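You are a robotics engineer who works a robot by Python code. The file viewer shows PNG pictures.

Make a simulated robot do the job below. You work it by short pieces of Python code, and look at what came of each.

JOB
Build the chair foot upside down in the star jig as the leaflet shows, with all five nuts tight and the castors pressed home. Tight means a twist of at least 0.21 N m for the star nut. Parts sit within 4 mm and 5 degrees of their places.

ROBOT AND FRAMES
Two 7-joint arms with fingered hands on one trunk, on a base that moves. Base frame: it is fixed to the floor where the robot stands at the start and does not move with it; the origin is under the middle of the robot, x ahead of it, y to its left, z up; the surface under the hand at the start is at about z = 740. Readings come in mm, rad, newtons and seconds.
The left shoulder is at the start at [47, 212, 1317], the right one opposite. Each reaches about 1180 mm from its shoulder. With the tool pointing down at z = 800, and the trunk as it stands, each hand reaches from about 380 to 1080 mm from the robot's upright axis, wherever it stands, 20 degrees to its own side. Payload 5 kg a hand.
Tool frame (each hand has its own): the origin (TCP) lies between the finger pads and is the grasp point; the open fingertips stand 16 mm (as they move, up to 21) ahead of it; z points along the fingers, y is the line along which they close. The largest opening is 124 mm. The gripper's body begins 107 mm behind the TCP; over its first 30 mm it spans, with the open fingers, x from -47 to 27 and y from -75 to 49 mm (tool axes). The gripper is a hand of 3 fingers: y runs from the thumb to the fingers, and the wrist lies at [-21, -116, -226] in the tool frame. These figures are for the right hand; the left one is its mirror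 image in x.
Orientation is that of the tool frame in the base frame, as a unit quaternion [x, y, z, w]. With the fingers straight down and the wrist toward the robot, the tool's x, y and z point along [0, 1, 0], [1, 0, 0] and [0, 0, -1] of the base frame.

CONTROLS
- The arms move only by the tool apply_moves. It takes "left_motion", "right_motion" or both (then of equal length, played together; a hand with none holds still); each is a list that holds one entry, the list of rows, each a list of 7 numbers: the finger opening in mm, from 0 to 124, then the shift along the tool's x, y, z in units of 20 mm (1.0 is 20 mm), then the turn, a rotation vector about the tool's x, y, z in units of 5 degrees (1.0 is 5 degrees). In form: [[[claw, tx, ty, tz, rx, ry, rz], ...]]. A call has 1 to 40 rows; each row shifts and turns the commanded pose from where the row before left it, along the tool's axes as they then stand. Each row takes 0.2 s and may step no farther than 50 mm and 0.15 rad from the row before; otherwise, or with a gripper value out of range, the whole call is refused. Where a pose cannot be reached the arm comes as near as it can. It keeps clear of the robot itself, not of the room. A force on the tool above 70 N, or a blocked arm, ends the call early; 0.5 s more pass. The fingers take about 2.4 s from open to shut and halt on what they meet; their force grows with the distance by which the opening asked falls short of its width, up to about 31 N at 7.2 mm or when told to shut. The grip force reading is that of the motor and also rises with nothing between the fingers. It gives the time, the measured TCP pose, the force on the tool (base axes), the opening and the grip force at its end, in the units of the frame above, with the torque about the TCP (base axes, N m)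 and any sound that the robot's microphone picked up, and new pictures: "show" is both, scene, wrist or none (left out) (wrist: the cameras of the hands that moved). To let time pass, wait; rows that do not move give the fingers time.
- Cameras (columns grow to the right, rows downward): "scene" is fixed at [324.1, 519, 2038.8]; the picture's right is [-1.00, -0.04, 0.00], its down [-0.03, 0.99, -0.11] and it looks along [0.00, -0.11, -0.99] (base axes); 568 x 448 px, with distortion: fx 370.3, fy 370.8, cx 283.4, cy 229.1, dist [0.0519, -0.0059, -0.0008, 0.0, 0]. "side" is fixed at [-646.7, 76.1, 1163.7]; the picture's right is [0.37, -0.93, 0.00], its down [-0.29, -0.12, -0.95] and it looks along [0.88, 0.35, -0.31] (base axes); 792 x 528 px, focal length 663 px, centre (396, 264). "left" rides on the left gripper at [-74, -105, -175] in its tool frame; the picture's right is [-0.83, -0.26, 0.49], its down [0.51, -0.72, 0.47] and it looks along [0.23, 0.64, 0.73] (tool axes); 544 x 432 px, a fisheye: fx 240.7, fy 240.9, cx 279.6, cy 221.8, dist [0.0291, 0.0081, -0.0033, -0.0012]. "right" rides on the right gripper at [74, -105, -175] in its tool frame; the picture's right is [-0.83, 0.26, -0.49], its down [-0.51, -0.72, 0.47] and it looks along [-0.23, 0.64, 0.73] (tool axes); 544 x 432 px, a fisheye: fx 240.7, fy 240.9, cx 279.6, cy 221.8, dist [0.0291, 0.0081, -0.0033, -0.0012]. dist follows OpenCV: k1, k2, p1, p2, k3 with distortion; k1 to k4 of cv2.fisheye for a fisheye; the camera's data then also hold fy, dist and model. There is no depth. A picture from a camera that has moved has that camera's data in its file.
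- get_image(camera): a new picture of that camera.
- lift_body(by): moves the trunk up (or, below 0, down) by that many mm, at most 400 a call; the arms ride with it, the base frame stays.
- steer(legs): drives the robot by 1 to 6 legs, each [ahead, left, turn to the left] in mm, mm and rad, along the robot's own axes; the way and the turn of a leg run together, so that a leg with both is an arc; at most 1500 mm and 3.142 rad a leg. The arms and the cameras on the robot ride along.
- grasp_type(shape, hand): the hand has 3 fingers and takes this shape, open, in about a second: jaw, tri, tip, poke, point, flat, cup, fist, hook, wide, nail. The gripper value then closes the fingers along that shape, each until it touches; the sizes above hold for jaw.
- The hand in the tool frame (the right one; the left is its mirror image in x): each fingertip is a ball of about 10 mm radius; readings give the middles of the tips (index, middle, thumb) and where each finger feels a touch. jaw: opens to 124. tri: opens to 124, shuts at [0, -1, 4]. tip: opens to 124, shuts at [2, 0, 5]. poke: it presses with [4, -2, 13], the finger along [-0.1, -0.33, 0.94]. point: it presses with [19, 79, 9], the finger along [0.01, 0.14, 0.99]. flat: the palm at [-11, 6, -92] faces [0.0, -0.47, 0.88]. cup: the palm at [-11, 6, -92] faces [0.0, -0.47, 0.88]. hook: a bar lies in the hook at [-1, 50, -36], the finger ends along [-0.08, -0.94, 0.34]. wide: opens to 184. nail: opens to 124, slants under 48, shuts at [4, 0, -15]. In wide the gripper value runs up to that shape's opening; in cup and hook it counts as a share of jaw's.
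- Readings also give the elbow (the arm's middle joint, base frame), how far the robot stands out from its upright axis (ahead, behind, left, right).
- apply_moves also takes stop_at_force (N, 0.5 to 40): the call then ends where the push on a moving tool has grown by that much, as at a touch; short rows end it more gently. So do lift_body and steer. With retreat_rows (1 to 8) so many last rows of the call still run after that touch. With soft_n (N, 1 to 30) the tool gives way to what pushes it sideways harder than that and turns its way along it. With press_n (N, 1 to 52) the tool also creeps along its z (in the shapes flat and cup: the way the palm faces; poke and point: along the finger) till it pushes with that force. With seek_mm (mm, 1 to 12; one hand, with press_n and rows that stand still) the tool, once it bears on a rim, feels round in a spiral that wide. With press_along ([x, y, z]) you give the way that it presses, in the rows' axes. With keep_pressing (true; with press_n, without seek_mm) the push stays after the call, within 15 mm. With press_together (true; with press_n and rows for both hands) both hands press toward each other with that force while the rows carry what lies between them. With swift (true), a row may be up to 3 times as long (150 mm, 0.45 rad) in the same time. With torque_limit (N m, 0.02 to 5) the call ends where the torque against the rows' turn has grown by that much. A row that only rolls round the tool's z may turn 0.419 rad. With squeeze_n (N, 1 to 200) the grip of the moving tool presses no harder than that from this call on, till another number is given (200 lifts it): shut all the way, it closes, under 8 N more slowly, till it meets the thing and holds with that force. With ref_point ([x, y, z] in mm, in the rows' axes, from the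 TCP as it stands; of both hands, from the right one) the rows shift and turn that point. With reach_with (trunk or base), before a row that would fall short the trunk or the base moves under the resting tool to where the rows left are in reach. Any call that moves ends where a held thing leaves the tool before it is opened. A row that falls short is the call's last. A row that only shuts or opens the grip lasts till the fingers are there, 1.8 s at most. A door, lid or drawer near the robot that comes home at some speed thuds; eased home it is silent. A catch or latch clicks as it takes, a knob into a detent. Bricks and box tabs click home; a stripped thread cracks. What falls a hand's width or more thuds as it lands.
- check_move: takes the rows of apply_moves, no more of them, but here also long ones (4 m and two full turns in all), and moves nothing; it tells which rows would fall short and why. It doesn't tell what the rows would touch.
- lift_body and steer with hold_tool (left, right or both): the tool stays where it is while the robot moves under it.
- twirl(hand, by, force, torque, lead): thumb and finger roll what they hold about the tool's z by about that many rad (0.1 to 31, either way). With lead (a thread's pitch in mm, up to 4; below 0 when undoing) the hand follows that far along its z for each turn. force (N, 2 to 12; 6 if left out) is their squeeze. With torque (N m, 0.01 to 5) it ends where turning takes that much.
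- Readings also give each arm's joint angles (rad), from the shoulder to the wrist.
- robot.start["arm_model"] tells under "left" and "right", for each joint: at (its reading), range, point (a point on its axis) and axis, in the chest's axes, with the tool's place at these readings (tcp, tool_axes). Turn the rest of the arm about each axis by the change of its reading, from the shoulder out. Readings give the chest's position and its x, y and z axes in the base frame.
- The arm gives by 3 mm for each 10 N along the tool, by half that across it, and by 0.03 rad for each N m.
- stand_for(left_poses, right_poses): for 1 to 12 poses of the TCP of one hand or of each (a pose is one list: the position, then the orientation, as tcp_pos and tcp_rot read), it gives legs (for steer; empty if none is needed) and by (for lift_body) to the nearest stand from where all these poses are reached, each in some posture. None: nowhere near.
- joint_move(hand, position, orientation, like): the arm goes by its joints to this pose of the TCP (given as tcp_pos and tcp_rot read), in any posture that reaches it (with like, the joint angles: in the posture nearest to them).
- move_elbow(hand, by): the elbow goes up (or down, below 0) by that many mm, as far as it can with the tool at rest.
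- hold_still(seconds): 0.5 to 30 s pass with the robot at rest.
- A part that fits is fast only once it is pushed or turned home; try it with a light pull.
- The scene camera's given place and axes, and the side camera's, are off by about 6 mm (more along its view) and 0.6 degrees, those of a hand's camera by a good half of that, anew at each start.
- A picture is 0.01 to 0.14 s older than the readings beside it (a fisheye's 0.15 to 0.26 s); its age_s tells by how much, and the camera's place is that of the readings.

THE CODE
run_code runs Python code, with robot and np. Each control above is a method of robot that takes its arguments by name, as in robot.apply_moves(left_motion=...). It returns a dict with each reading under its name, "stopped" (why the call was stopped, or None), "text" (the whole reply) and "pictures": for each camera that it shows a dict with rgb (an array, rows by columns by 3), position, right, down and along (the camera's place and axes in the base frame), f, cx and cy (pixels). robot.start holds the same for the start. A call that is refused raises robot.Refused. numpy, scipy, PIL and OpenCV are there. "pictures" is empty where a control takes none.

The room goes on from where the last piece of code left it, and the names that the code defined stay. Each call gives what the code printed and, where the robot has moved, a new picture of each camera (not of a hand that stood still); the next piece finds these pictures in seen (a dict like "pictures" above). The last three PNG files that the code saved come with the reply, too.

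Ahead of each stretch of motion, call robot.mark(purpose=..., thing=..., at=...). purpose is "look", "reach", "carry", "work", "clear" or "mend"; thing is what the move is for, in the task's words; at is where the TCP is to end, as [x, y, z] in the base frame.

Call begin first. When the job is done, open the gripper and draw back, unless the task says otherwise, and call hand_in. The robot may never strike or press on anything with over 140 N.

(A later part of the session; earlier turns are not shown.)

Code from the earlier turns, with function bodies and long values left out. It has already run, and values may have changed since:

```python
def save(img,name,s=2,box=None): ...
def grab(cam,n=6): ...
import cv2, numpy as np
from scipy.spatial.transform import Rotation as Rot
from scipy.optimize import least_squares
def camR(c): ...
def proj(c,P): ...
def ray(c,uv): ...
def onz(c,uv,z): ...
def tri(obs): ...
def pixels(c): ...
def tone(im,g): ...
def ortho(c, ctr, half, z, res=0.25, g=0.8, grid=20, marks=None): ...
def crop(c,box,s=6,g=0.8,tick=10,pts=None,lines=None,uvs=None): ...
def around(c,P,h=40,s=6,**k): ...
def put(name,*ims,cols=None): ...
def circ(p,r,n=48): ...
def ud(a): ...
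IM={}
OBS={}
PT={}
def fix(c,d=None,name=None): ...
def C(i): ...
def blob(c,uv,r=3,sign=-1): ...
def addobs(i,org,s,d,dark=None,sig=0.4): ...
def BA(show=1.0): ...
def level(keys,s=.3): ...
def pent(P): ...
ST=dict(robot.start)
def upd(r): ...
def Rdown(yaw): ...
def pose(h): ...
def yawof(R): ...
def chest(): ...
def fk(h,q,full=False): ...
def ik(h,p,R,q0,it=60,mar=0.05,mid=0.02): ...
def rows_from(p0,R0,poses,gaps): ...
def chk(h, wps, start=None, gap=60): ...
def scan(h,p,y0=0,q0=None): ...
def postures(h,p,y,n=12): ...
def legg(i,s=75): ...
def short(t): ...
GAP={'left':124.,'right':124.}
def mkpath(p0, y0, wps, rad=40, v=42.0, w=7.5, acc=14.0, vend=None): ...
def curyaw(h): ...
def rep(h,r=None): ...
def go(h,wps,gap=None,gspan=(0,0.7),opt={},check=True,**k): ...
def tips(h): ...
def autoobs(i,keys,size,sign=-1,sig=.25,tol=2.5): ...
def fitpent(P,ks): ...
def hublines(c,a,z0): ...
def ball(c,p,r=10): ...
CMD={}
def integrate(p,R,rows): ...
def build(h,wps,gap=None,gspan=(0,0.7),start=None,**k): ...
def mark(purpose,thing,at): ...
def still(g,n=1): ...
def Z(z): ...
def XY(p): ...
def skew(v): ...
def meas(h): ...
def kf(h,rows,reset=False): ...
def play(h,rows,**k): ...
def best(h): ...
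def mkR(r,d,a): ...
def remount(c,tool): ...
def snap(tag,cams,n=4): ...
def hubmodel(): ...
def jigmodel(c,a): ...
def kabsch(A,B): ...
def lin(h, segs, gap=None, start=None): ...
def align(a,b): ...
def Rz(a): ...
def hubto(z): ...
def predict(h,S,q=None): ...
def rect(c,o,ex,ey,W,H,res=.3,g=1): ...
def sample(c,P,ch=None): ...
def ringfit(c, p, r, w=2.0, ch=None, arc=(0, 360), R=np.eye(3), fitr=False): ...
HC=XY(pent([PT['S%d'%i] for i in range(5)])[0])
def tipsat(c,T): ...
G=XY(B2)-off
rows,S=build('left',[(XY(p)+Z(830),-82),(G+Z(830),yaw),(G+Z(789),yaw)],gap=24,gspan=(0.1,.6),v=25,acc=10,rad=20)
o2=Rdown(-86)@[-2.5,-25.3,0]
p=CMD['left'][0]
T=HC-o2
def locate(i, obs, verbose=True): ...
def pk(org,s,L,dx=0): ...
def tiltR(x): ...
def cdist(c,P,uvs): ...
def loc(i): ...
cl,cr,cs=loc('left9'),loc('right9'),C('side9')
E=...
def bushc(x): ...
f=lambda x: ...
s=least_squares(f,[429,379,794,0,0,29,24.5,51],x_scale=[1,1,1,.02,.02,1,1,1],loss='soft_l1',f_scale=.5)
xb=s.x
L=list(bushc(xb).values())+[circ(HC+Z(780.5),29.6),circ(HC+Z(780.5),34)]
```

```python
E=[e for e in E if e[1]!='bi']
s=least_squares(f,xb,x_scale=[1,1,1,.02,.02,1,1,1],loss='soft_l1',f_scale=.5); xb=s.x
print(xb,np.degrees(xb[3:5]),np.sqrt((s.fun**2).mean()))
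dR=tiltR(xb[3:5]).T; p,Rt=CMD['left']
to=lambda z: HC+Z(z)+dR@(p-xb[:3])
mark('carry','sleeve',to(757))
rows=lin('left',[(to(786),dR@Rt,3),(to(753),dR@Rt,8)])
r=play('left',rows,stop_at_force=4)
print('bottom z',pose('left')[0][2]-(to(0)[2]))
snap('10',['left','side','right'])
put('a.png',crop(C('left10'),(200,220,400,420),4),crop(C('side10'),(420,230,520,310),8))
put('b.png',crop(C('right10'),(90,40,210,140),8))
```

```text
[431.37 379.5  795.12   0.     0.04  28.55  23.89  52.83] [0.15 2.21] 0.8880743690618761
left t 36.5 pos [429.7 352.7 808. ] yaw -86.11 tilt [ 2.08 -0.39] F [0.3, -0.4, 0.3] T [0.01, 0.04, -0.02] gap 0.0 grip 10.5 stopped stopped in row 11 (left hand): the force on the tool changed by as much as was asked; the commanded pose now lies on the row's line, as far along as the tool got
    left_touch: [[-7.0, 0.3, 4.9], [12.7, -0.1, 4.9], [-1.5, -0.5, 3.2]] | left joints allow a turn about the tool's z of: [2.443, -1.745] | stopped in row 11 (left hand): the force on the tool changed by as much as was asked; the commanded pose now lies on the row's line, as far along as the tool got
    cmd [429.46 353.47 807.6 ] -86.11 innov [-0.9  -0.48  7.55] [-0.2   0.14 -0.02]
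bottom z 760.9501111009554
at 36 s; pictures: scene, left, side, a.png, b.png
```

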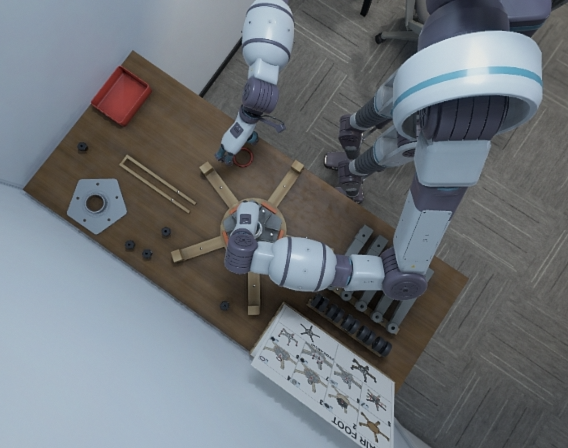

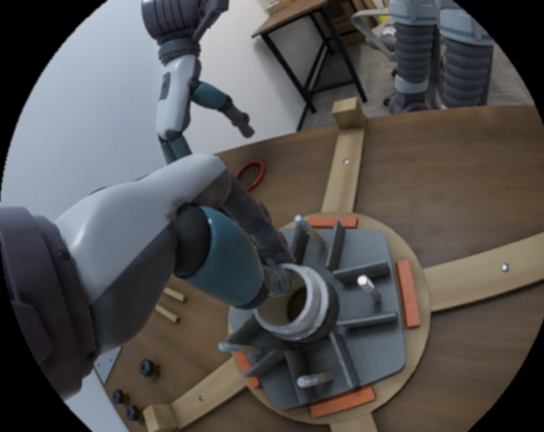

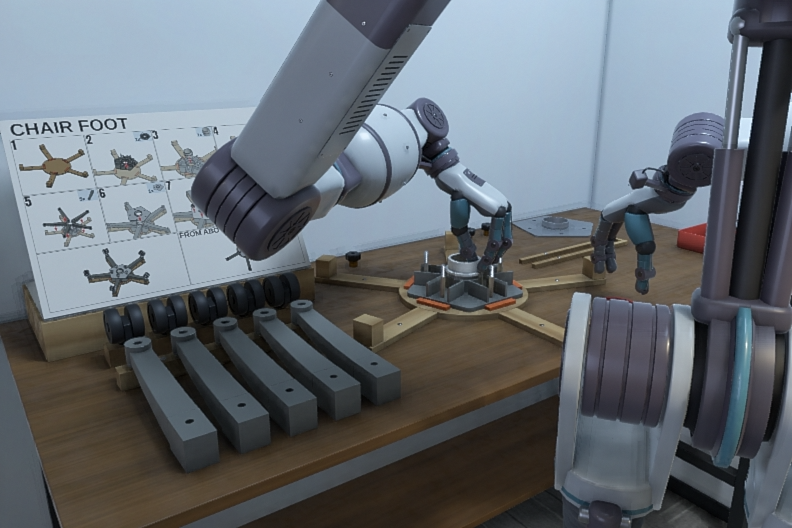

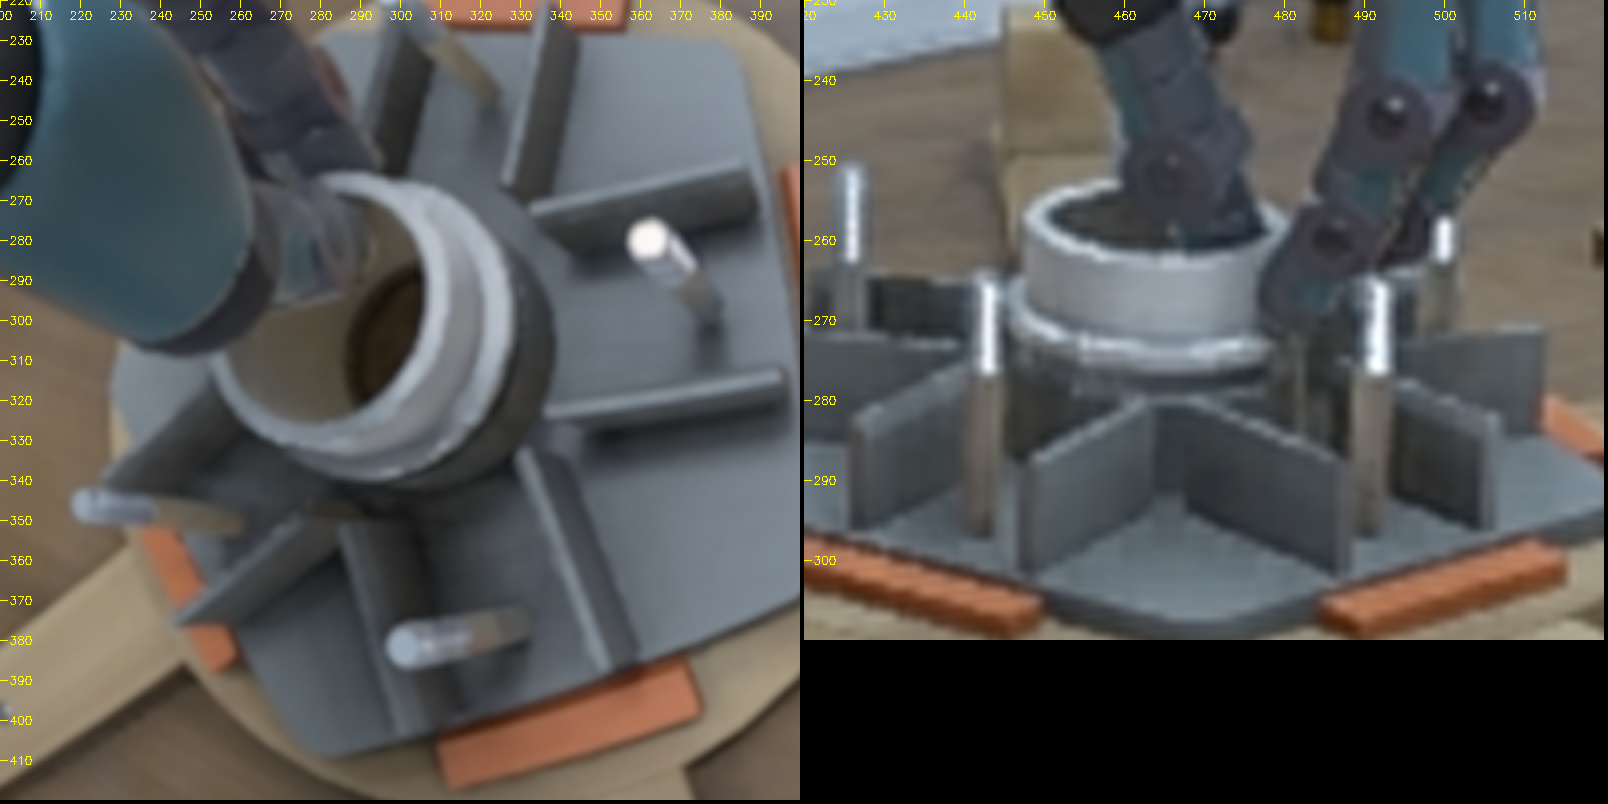

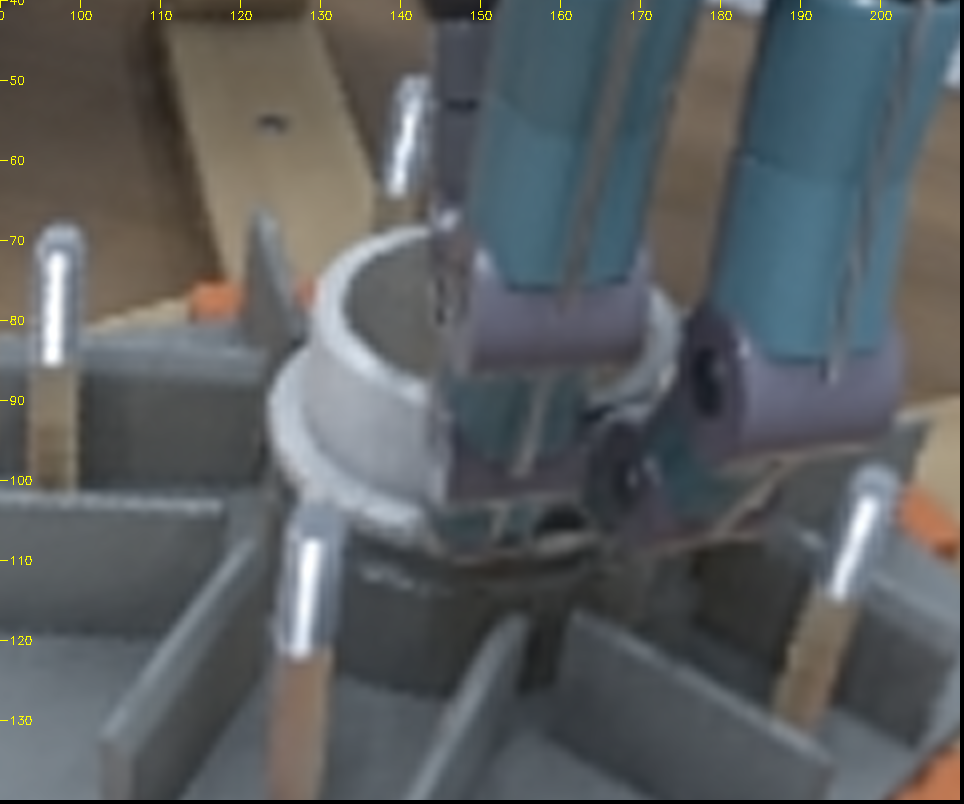

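```python
def zfromv(c,ctr,r,uv):
    # height of the point on the cylinder's near side seen at uv
    d=ray(c,uv); o=c['position']; a=d[:2]@d[:2]; b=(o[:2]-ctr[:2])@d[:2]; cc=(o[:2]-ctr[:2])@(o[:2]-ctr[:2])-r*r
    t=(-b-np.sqrt(b*b-a*cc))/a; return (o+t*d)[2]
def profile(c,ctr,r,zs,ang=0):
    d=XY(c['position']-ctr); d/=np.linalg.norm(d); out=[]
    for z in zs: out.append(np.mean([sample(c,(XY(ctr)+r*(Rz(ang+a)@d)+Z(z))[None])[0] for a in(-10,-5,0,5,10)]))
    return np.array(out)
zs=np.arange(734,798,1.)
print('table  r29',dict(zip(zs.astype(int).tolist(),profile(C('side0'),PT['bush'],29,zs).astype(int).tolist())))
print('table  r34',dict(zip(zs.astype(int).tolist(),profile(C('side0'),PT['bush'],34,zs).astype(int).tolist())))
zs=np.arange(770,820,1.)
print('hub r29',dict(zip(zs.astype(int).tolist(),profile(C('side10'),HC,29,zs).astype(int).tolist())))
print('hub r34',dict(zip(zs.astype(int).tolist(),profile(C('side10'),HC,34,zs).astype(int).tolist())))
L=[circ(HC+Z(756.3),24.5),circ(HC+Z(756.3),29.6),circ(HC+Z(750.3),24.5)]+[l@Rz(21.7).T+HC+Z(750.3) for l in [np.array([88*ud(72*k)+t*ud(72*k+90)+Z(6) for t in np.linspace(-55,55,9)]) for k in range(5)]]
put('a.png',crop(C('right5'),(70,60,230,190),8,lines=L))
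put('b.png',crop(IM['side9'],(10,120,230,250),7,g=1,tick=0))
```

```text
table  r29 {734: 56, 735: 56, 736: 54, 737: 53, 738: 52, 739: 58, 740: 68, 741: 71, 742: 73, 743: 76, 744: 77, 745: 78, 746: 79, 747: 80, 748: 80, 749: 81, 750: 83, 751: 84, 752: 86, 753: 86, 754: 87, 755: 87, 756: 88, 757: 87, 758: 87, 759: 87, 760: 87, 761: 86, 762: 84, 763: 81, 764: 79, 765: 79, 766: 81, 767: 85, 768: 95, 769: 124, 770: 164, 771: 160, 772: 141, 773: 108, 774: 98, 775: 98, 776: 105, 777: 112, 778: 116, 779: 118, 780: 119, 781: 120, 782: 120, 783: 120, 784: 119, 785: 119, 786: 119, 787: 120, 788: 118, 789: 119, 790: 135, 791: 171, 792: 200, 793: 142, 794: 98, 795: 73, 796: 76, 797: 80}
table  r34 {734: 59, 735: 58, 736: 56, 737: 56, 738: 55, 739: 53, 740: 52, 741: 54, 742: 64, 743: 70, 744: 72, 745: 75, 746: 76, 747: 78, 748: 79, 749: 79, 750: 79, 751: 80, 752: 82, 753: 83, 754: 85, 755: 86, 756: 86, 757: 87, 758: 88, 759: 87, 760: 87, 761: 87, 762: 87, 763: 87, 764: 85, 765: 82, 766: 79, 767: 79, 768: 80, 769: 83, 770: 92, 771: 111, 772: 152, 773: 160, 774: 147, 775: 115, 776: 99, 777: 96, 778: 103, 779: 110, 780: 115, 781: 118, 782: 119, 783: 120, 784: 120, 785: 120, 786: 119, 787: 119, 788: 119, 789: 120, 790: 119, 791: 118, 792: 133, 793: 165, 794: 199, 795: 152, 796: 103, 797: 76}
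hub r29 {770: 54, 771: 54, 772: 55, 773: 56, 774: 58, 775: 61, 776: 65, 777: 71, 778: 77, 779: 86, 780: 79, 781: 65, 782: 57, 783: 51, 784: 55, 785: 64, 786: 88, 787: 109, 788: 121, 789: 135, 790: 149, 791: 149, 792: 142, 793: 129, 794: 119, 795: 126, 796: 134, 797: 135, 798: 137, 799: 139, 800: 141, 801: 143, 802: 143, 803: 142, 804: 142, 805: 142, 806: 141, 807: 141, 808: 142, 809: 147, 810: 156, 811: 153, 812: 139, 813: 102, 814: 62, 815: 49, 816: 41, 817: 44, 818: 46, 819: 44}
hub r34 {770: 53, 771: 54, 772: 54, 773: 54, 774: 55, 775: 57, 776: 60, 777: 63, 778: 66, 779: 70, 780: 77, 781: 85, 782: 74, 783: 62, 784: 56, 785: 53, 786: 57, 787: 70, 788: 94, 789: 111, 790: 124, 791: 138, 792: 151, 793: 148, 794: 138, 795: 125, 796: 121, 797: 128, 798: 134, 799: 136, 800: 137, 801: 139, 802: 141, 803: 143, 804: 142, 805: 141, 806: 141, 807: 141, 808: 140, 809: 141, 810: 142, 811: 149, 812: 158, 813: 147, 814: 126, 815: 84, 816: 55, 817: 44, 818: 42, 819: 46}
at 36 s; pictures: a.png, b.png
```

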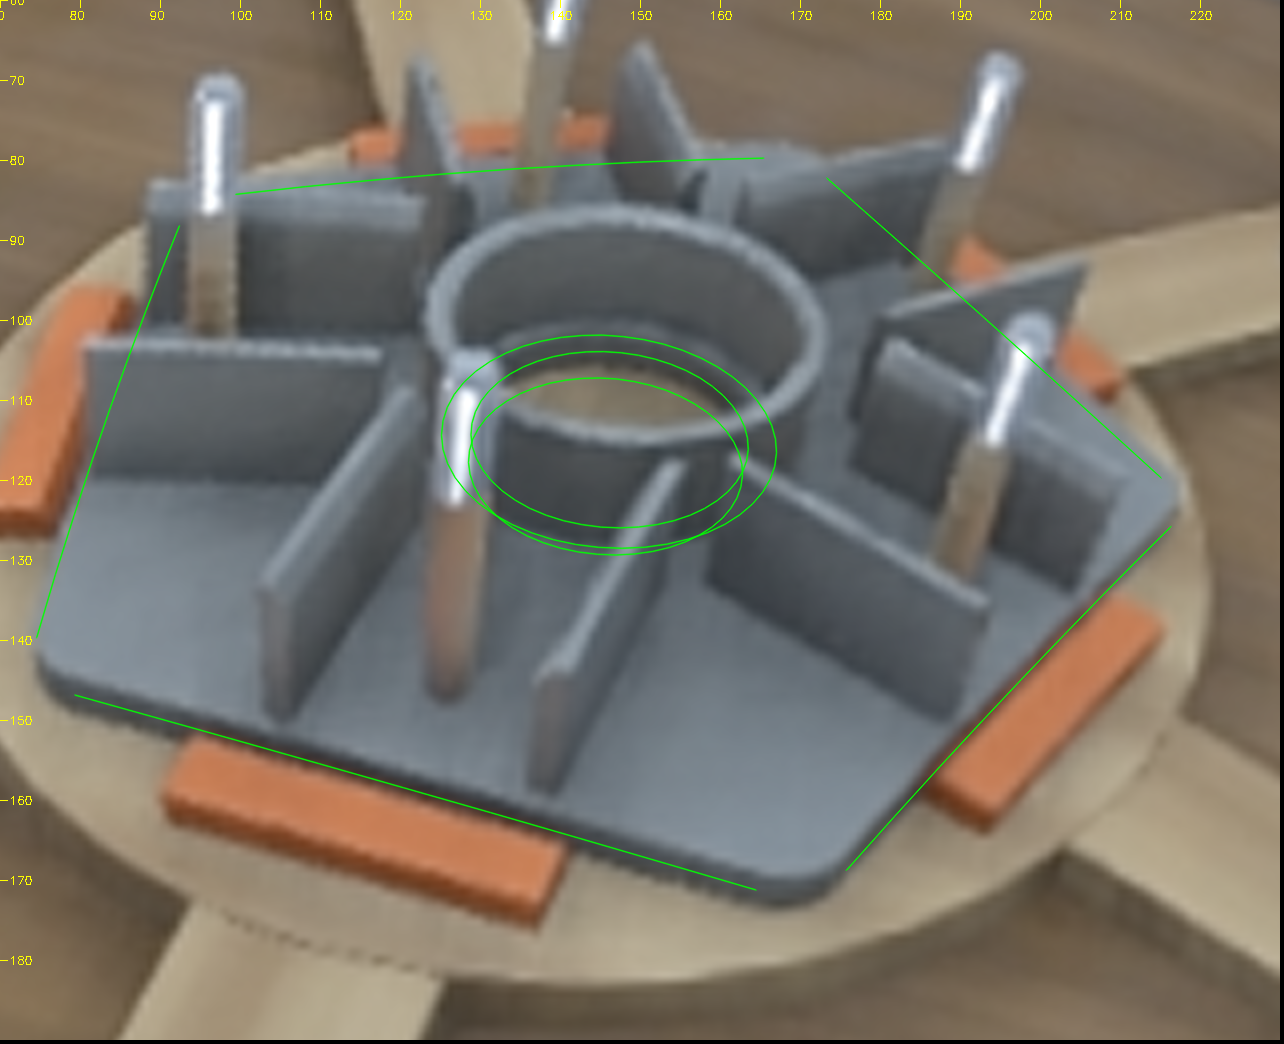

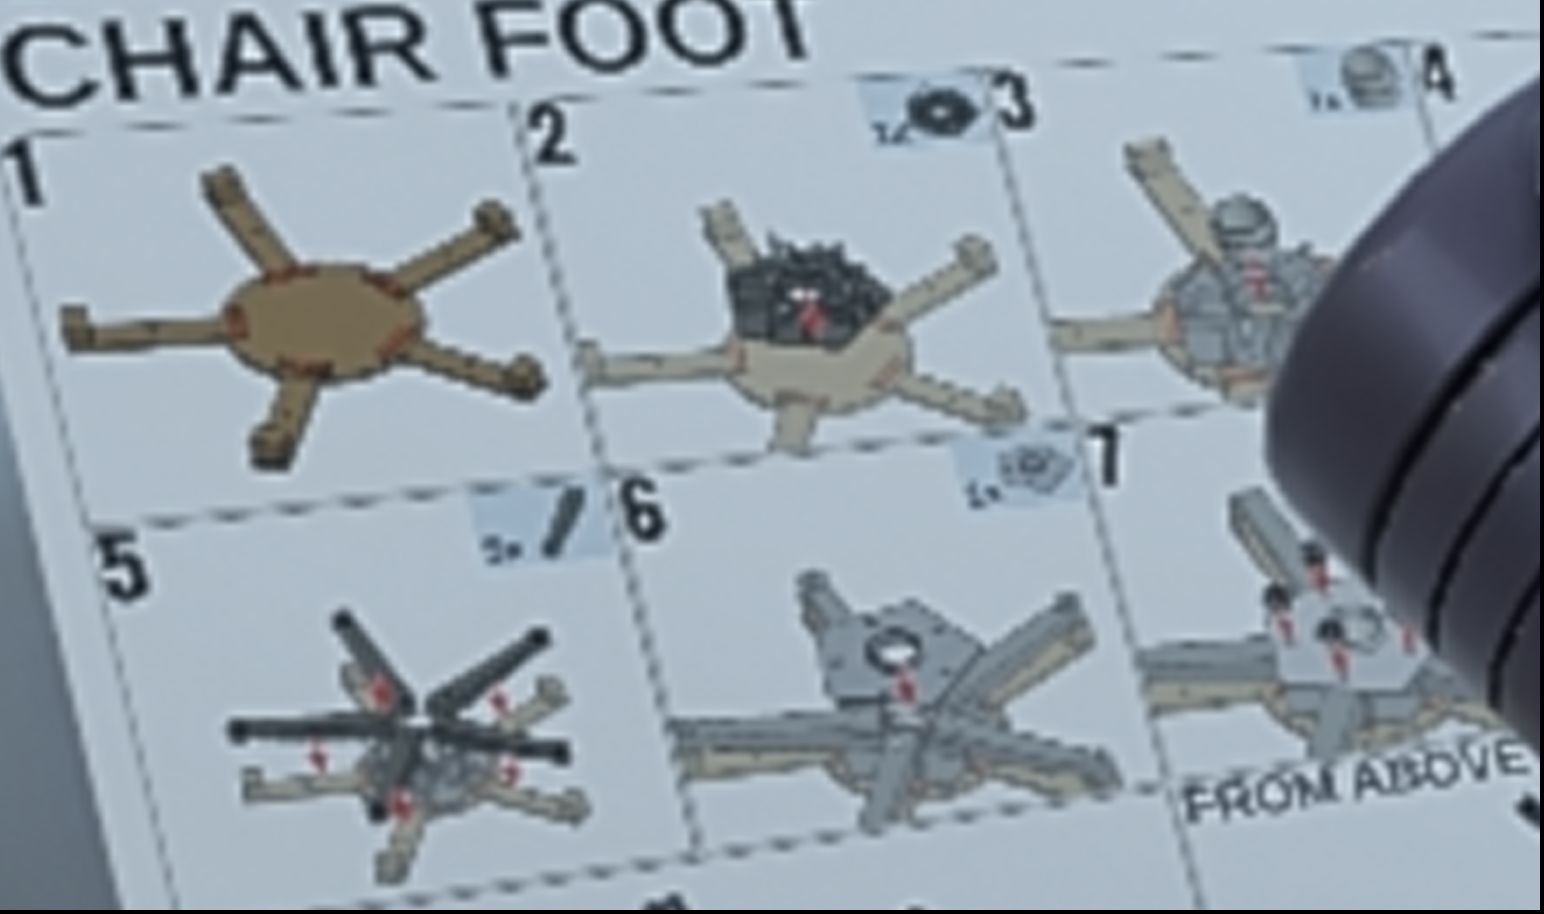

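```python
def legframe(i):
    h=PT['L%dh'%i]; d=PT['L%dc'%i]-h; a=np.degrees(np.arctan2(d[1],d[0])); return h,a
def rect2(c,o,ex,ey,x0,x1,y0,y1,res=.2,g=.7,step=10):
    xs=np.arange(x0,x1,res); ys=np.arange(y1,y0,-res); X,Y=np.meshgrid(xs,ys)
    uv=proj(c,o+X[...,None]*ex+Y[...,None]*ey).astype(np.float32)
    im=tone(cv2.remap(pixels(c),uv[...,0],uv[...,1],cv2.INTER_CUBIC),g).copy()
    for x in np.arange(np.ceil(x0/step)*step,x1,step):
        cv2.putText(im,'%d'%x,(int((x-x0)/res)-8,12),0,.35,(255,255,0),1)
        for y in np.arange(np.ceil(y0/step)*step,y1,step): cv2.circle(im,(int((x-x0)/res),int((y1-y)/res)),1,(255,255,0),-1)
    for y in np.arange(np.ceil(y0/step)*step,y1,step): cv2.putText(im,'%d'%y,(2,int((y1-y)/res)+4),0,.35,(255,255,0),1)
    return im
h,a=legframe(3); h4,a4=legframe(4)
put('a.png',rect2(C('left0'),XY(h)+Z(780),ud(a),ud(a+90),-45,230,-45,45,.18),rect2(C('side0'),XY(h4)+18*ud(a4+90),ud(a4),Z(1),-45,230,730,810,.18),cols=1)
```

```text
at 36 s; pictures: a.png
```

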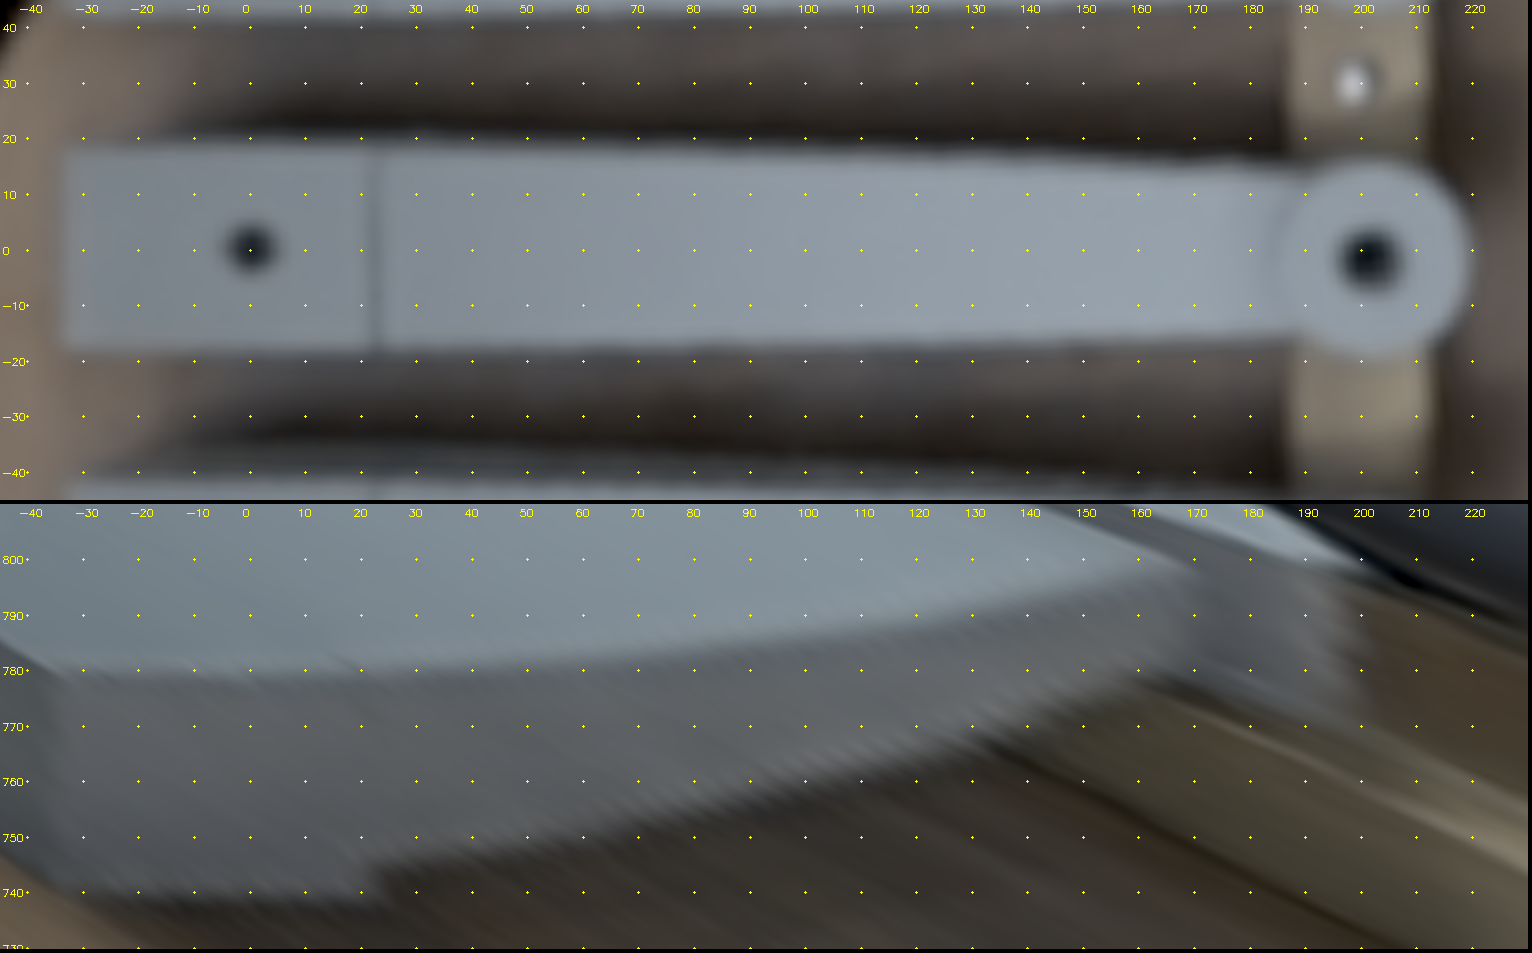

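```python
def leggrasp(i,s=75,side=1.0):
    h,a=legframe(i); return XY(h)+s*ud(a)+side*ud(a-90),a-90
p=CMD['left'][0]; y0=curyaw('left')
mark('clear','sleeve',XY(p)+Z(870))
r=play('left',still(20,1))
G,yaw=leggrasp(0)
mark('reach','leg',G+Z(778))
r=go('left',[(XY(p)+Z(872),y0),(G+Z(865),yaw),(G+Z(815),yaw)],gap=41,gspan=(.3,.7),rad=30)
print(ST['left_fingertips'])
snap('11',['left','side','right','scene'])
put('a.png',crop(C('left11'),(0,0,544,432),3,tick=20))
put('b.png',crop(C('right11'),(90,40,210,140),8),crop(C('side11'),(420,230,520,310),8))
```

```text
left t 37.9 pos [429.5 352.5 808. ] yaw -86.11 tilt [ 2.08 -0.39] F [-0.3, 0.2, 0.7] T [0.01, -0.02, -0.01] gap 19.5 grip 0.0 stopped None
    left_mean force: [0.16, 0.28, 0.26] | right_mean force: [0.08, 0.01, -0.02] | left joints allow a turn about the tool's z of: [2.443, -1.745]
    cmd [429.42 353.38 807.62] -86.11 innov [-0.07 -0.17  0.04] [-0.06  0.04 -0.01]
left t 41.2 pos [ 93.8 450.9 814.4] yaw -33.13 tilt [0.15 0.21] F [0.0, 0.1, 0.7] T [-0.05, -0.05, -0.03] gap 40.1 grip 0.0 stopped None
    left joints allow a turn about the tool's z of: [3.491, -1.047]
    cmd [ 93.51 450.04 814.71] -33.13 innov [ 0.07  0.68 -0.53] [ 0.17 -0.11 -0.16]
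[[-8.3, 29.6, 5.2], [15.8, 29.6, 4.9], [-0.1, -31.2, 3.0]]
at 41 s; pictures: scene, left, side, a.png, b.png
```

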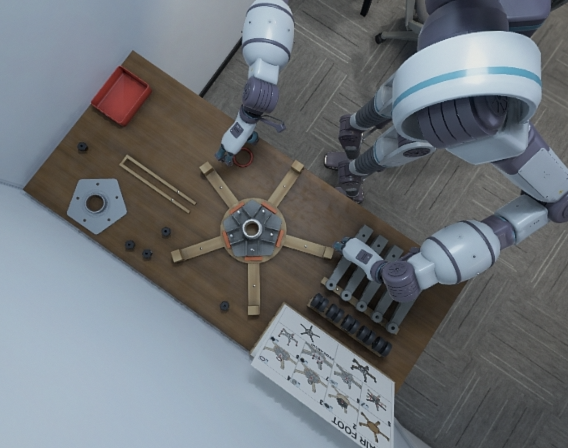

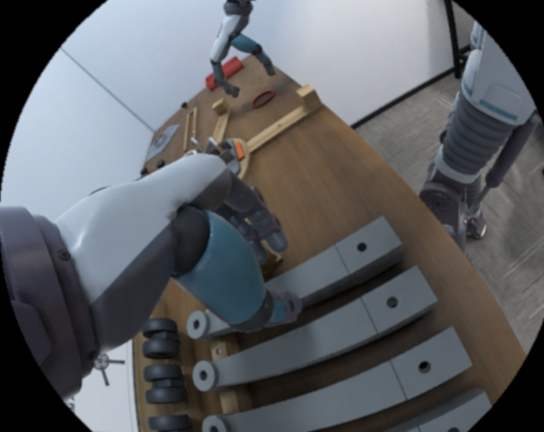

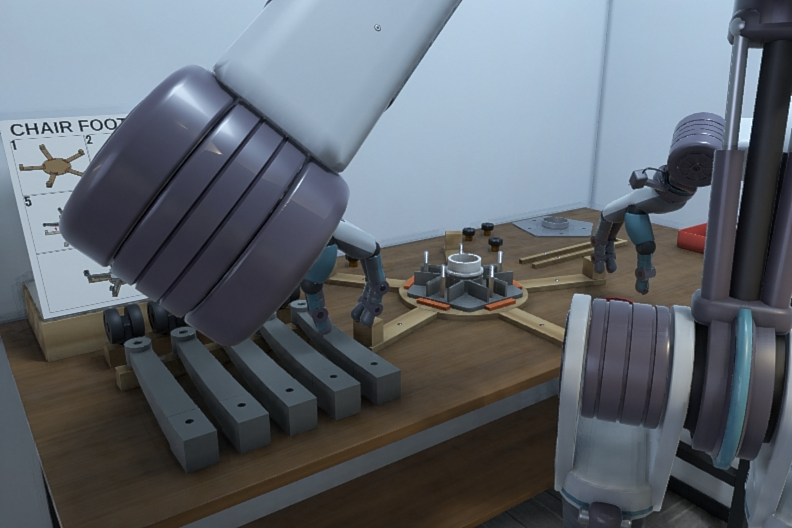

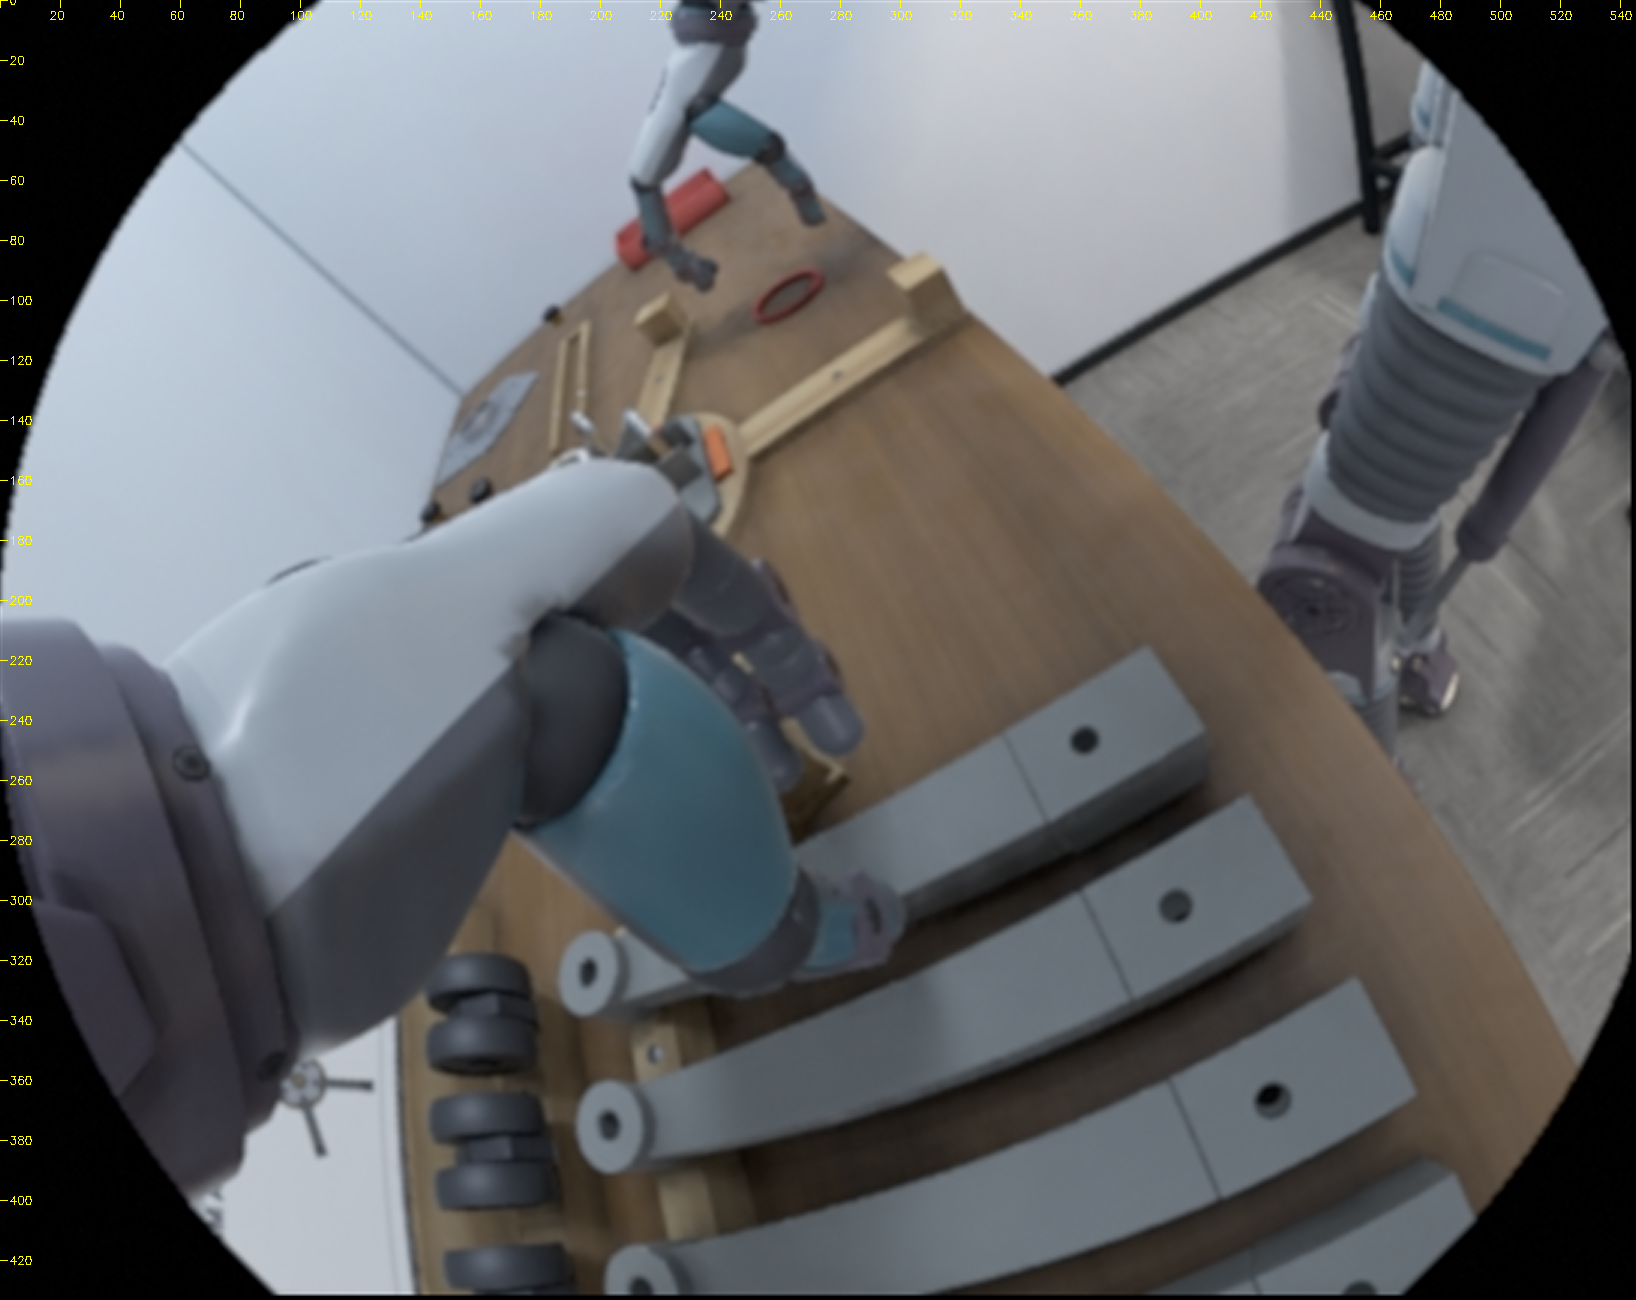

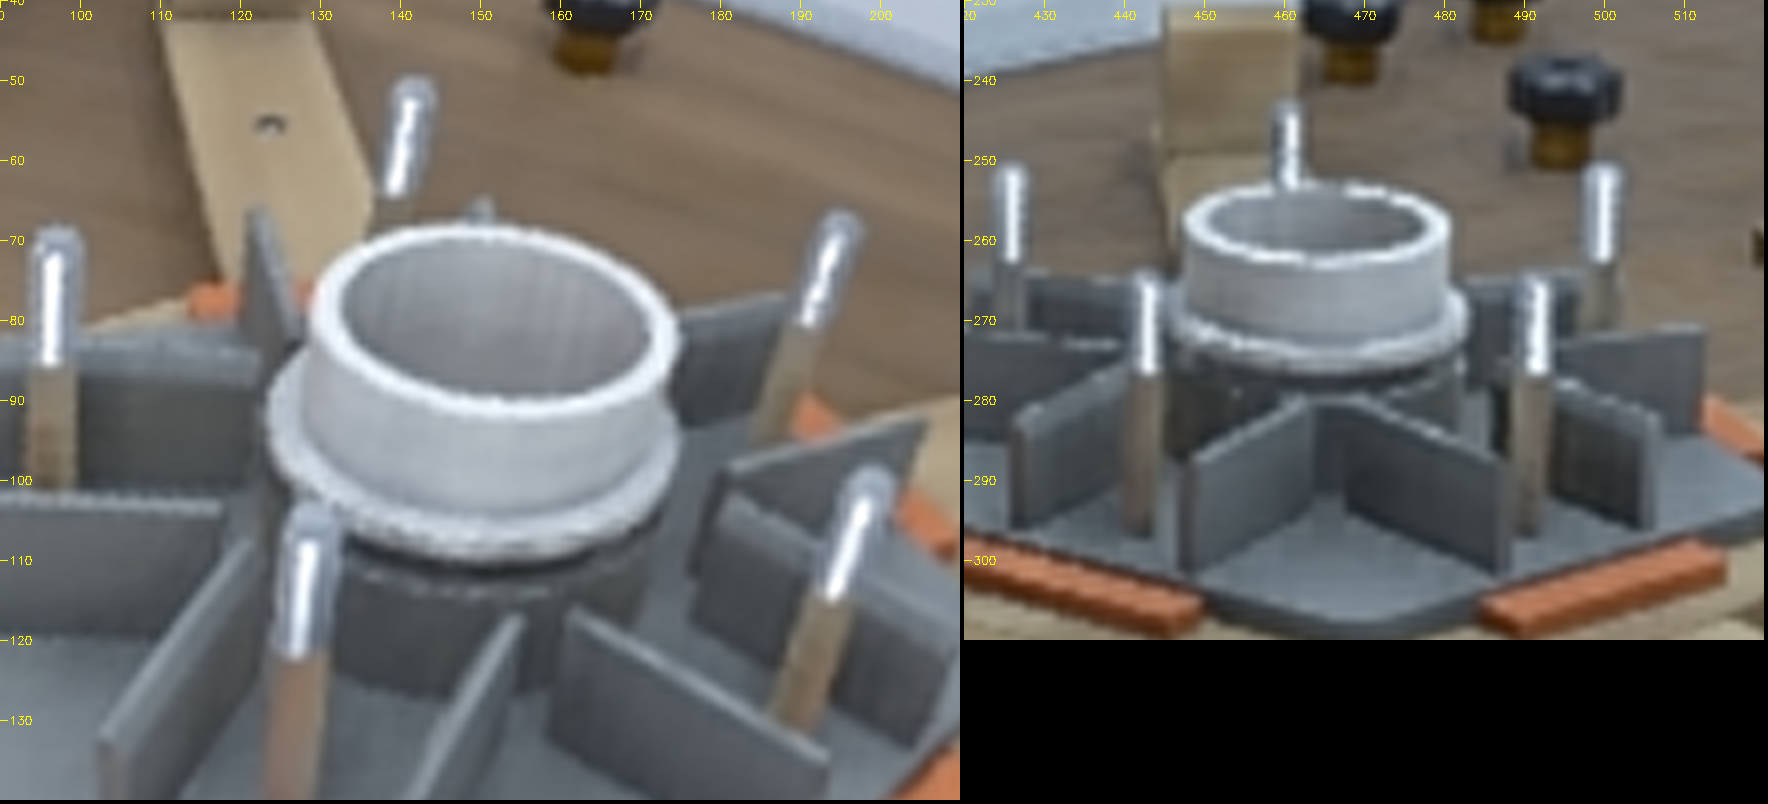

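```python
c=loc_r=locate('right11',[(k,uv) for k,uv in zip(['S4','S3','S2','S1','S0','J0'],pk((90,40),8,[(58,242),(314,524),(872,483),(841,224),(414,90),(269,124)]))])
q,rr,s=ringfit(c,PT['ring2'],32.2,2.5,ch=[1,0,0],fitr=True,arc=(-120,190)); print(q,rr,s,PT['ring2'])
RG=XY(q+PT['ring2'])/2; yaw=39
G=RG+32.2*ud(yaw)-4*ud(yaw+90)
mark('reach','ring',G+Z(740))
r=upd(robot.grasp_type(shape='nail',hand='right')); rep('right',r); print(ST['right_fingertips']); GAP['right']=ST['right_finger_gap']
rows,S=build('right',[(G+Z(762),yaw)],gap=16,gspan=(0,.01),v=8,acc=4)
r=play('right',rows+still(16,1)); print(ST['right_fingertips'])
snap('12',['right','left'])
c=C('right12'); put('a.png',crop(c,(200,200,340,340),7,lines=[ball(c,p) for p in tips('right')]),around(C('left12'),G+Z(760),40,10))
```

```text
right11 shift [ 0.21 -0.53 -0.06] [0.02 0.01 0.03] res 0.33
[476.15 117.91 745.56] 32.15177066019823 87.96512603759766 [476.01 118.56 745.56]
right t 42.1 pos [477.4 115.3 800.7] yaw 38.97 tilt [-0.05 -0.1 ] F [0.6, -0.2, -0.9] T [0.04, -0.02, 0.02] gap 117.7 grip 0.0 stopped None
[[0.8, 71.2, 4.1], [-13.5, -3.9, -54.5], [0.5, -71.8, 2.0]]
right t 44.7 pos [503.7 135.1 762.2] yaw 38.92 tilt [ 0.36 -0.04] F [-0.1, 0.4, -0.2] T [0.01, -0.01, -0.02] gap 18.0 grip 15.6 stopped None
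    right joints allow a turn about the tool's z of: [1.571, -0.873]
    cmd [503.66 135.28 762.49] 38.92 innov [-0.02 -0.21  0.88] [-0.04 -0.41  0.03]
[[5.1, 16.8, -15.5], [-12.8, -4.3, -56.6], [2.4, -21.4, -16.2]]
at 45 s; pictures: scene, right, side, a.png
```

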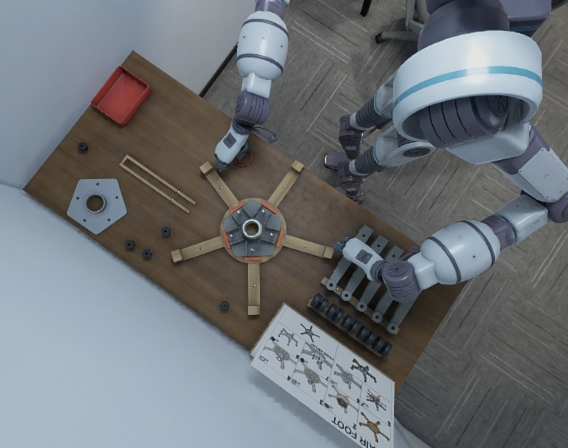

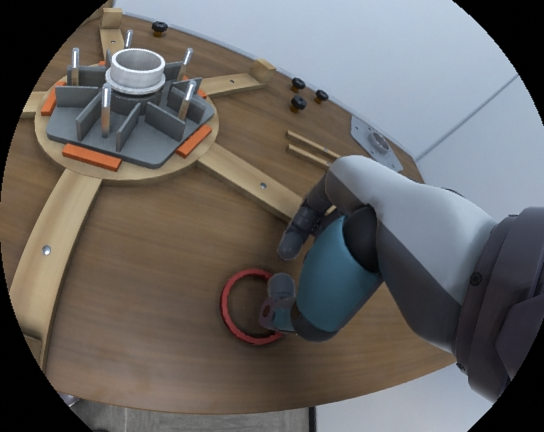

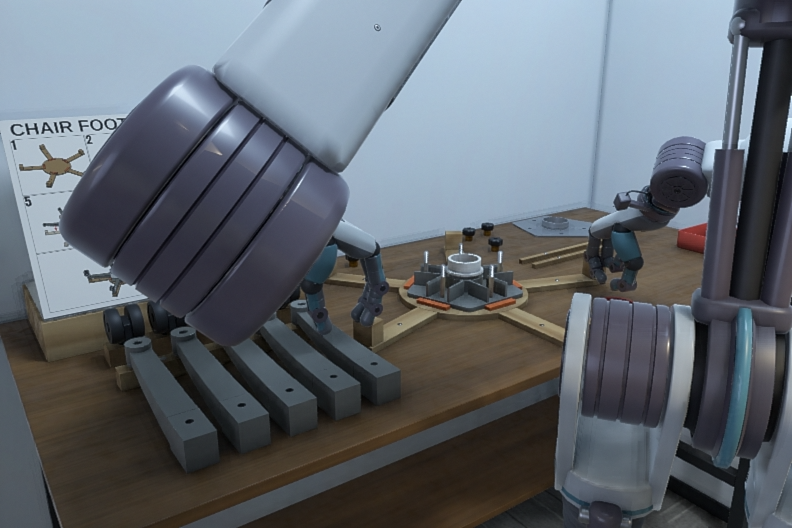

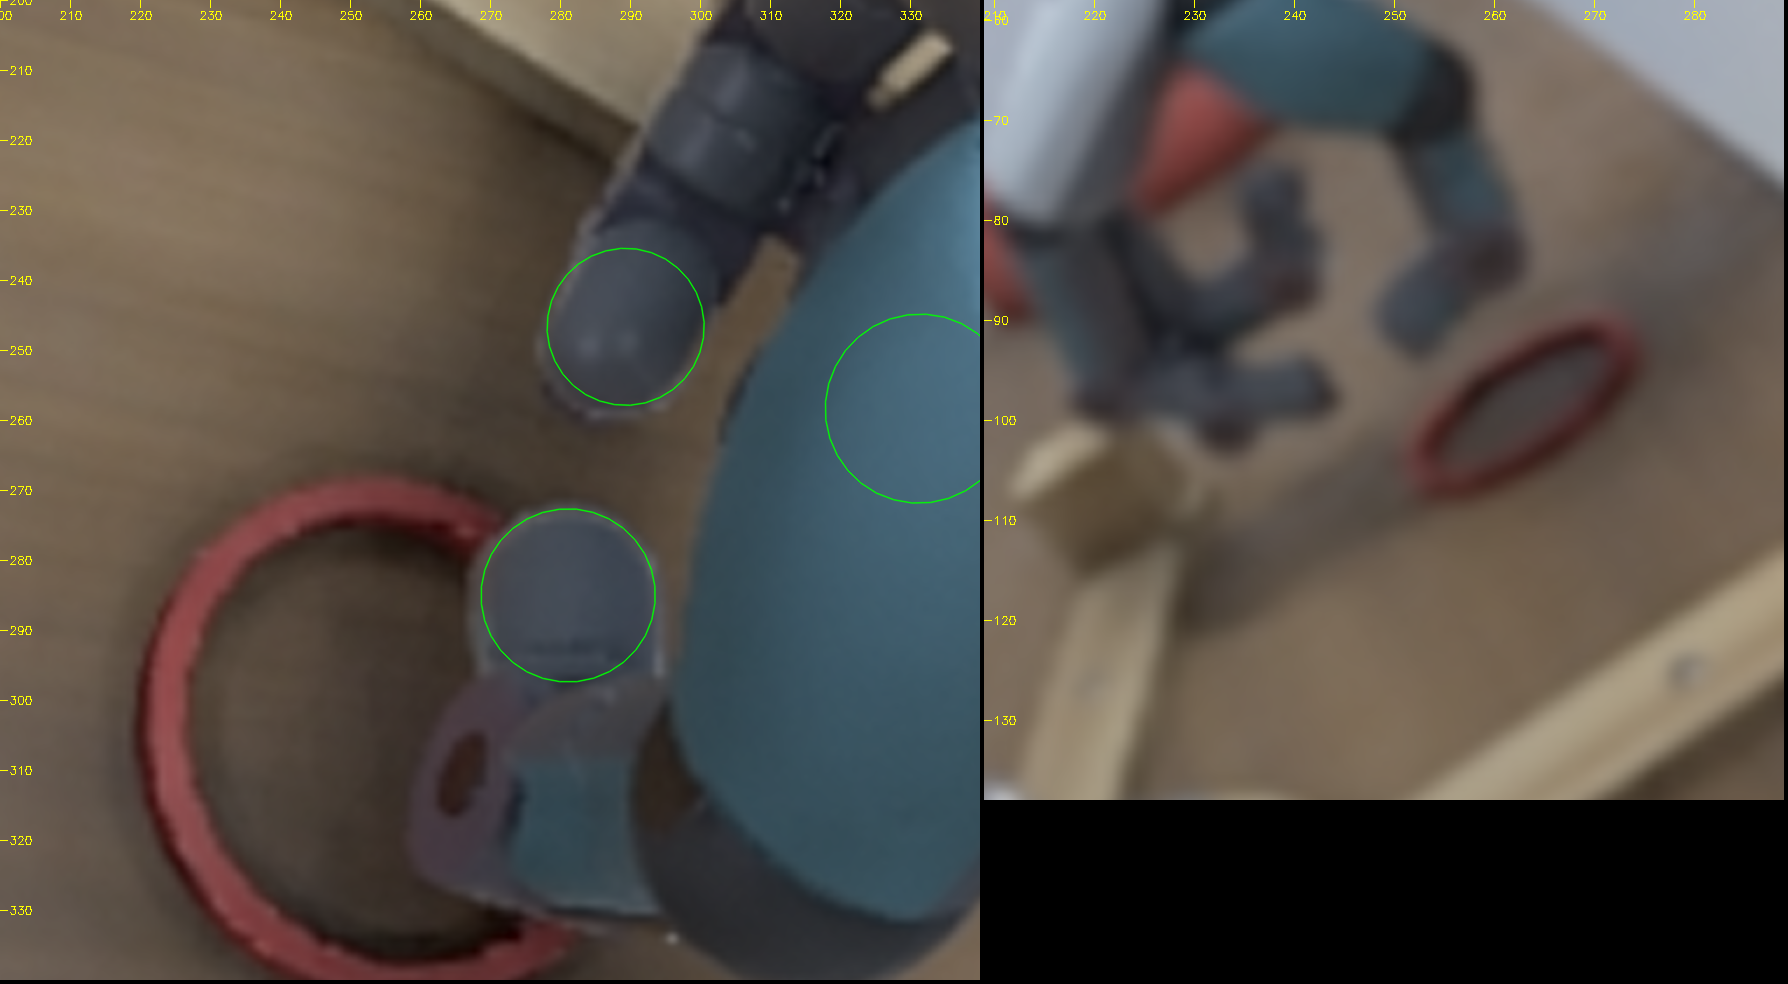

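```python
G=RG+33.5*ud(yaw)-3.8*ud(yaw+90)
mark('reach','ring',G+Z(736))
r=go('right',[(G+Z(741),yaw)],v=10,acc=5)
r=play('right',still(16,4),press_n=3); print(ST['right_fingertips'])
r=play('right',still(0,3),press_n=3,squeeze_n=5); print(ST['right_fingertips'])
snap('13',['right'])
mark('carry','ring',HC+Z(807))
r=play('right',[[0,0,0,-0.4,0,0,0]]*4); print(ST['right_fingertips'])
snap('14',['right','left','side'])
put('a.png',crop(C('right13'),(200,220,340,370),6),crop(C('right14'),(200,220,340,370),6))
put('b.png',around(C('left14'),G+Z(760),40,10),crop(C('side14'),(570,240,670,320),9))
```

```text
right t 46.2 pos [505.7 136.9 740.8] yaw 39.18 tilt [-0.1  -0.21] F [0.5, -0.8, -0.6] T [0.0, -0.01, 0.0] gap 14.6 grip 0.1 stopped None
    right joints allow a turn about the tool's z of: [2.269, -0.873]
    cmd [504.96 136.31 741.1 ] 39.18 innov [ 1.32 -0.11  0.3 ] [-0.14  0.1   0.11]
right t 47.3 pos [505.6 137.4 736.7] yaw 38.92 tilt [-0.15 -0.05] F [0.1, -0.6, 0.1] T [-0.02, 0.01, -0.01] gap 14.6 grip 0.0 stopped None
    left_mean force: [0.32, -0.28, -0.18] | right_mean force: [-0.06, -0.14, -0.19] | right joints allow a turn about the tool's z of: [1.745, -0.873]
    cmd [505.32 137.49 737.25] 38.92 innov [ 0.36  1.18 -3.85] [ 0.04  0.09 -0.01]
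[[4.9, 17.7, -15.0], [-12.9, -4.5, -57.0], [2.7, -18.5, -17.5]]
right t 49.0 pos [506.5 135.9 734.6] yaw 38.92 tilt [-0.15 -0.05] F [0.8, -0.8, 3.0] T [0.02, 0.05, -0.04] gap 0.3 grip 4.7 stopped None
    left_mean force: [0.11, 0.26, 0.28] | right_mean force: [0.18, -0.1, 0.97] | right_touch: [[4.2, 1.9, -9.8], -, [1.7, -2.0, -7.8]] | right joints allow a turn about the tool's z of: [1.745, -0.873]
    cmd [506.49 136.12 734.25] 38.92 innov [ 1.17 -1.37 -3.  ] [-0.03  0.01 -0.08]
[[6.4, 9.3, -14.9], [-12.7, -4.8, -64.5], [3.5, -9.5, -17.1]]
right t 50.3 pos [507.3 136.8 766.9] yaw 38.92 tilt [-0.15 -0.05] F [0.4, 0.0, -0.2] T [-0.01, 0.01, 0.03] gap 0.2 grip 5.0 stopped None
    right_touch: [[2.4, 0.8, -7.8], -, [2.3, -2.4, -8.1]] | right joints allow a turn about the tool's z of: [1.571, -0.873]
    cmd [506.89 136.56 766.67] 38.92 innov [0.56 0.69 0.69] [-0.    0.01  0.03]
[[6.4, 9.3, -14.9], [-12.8, -4.0, -68.2], [3.5, -9.5, -17.1]]
at 50 s; pictures: scene, right, side, a.png, b.png
```

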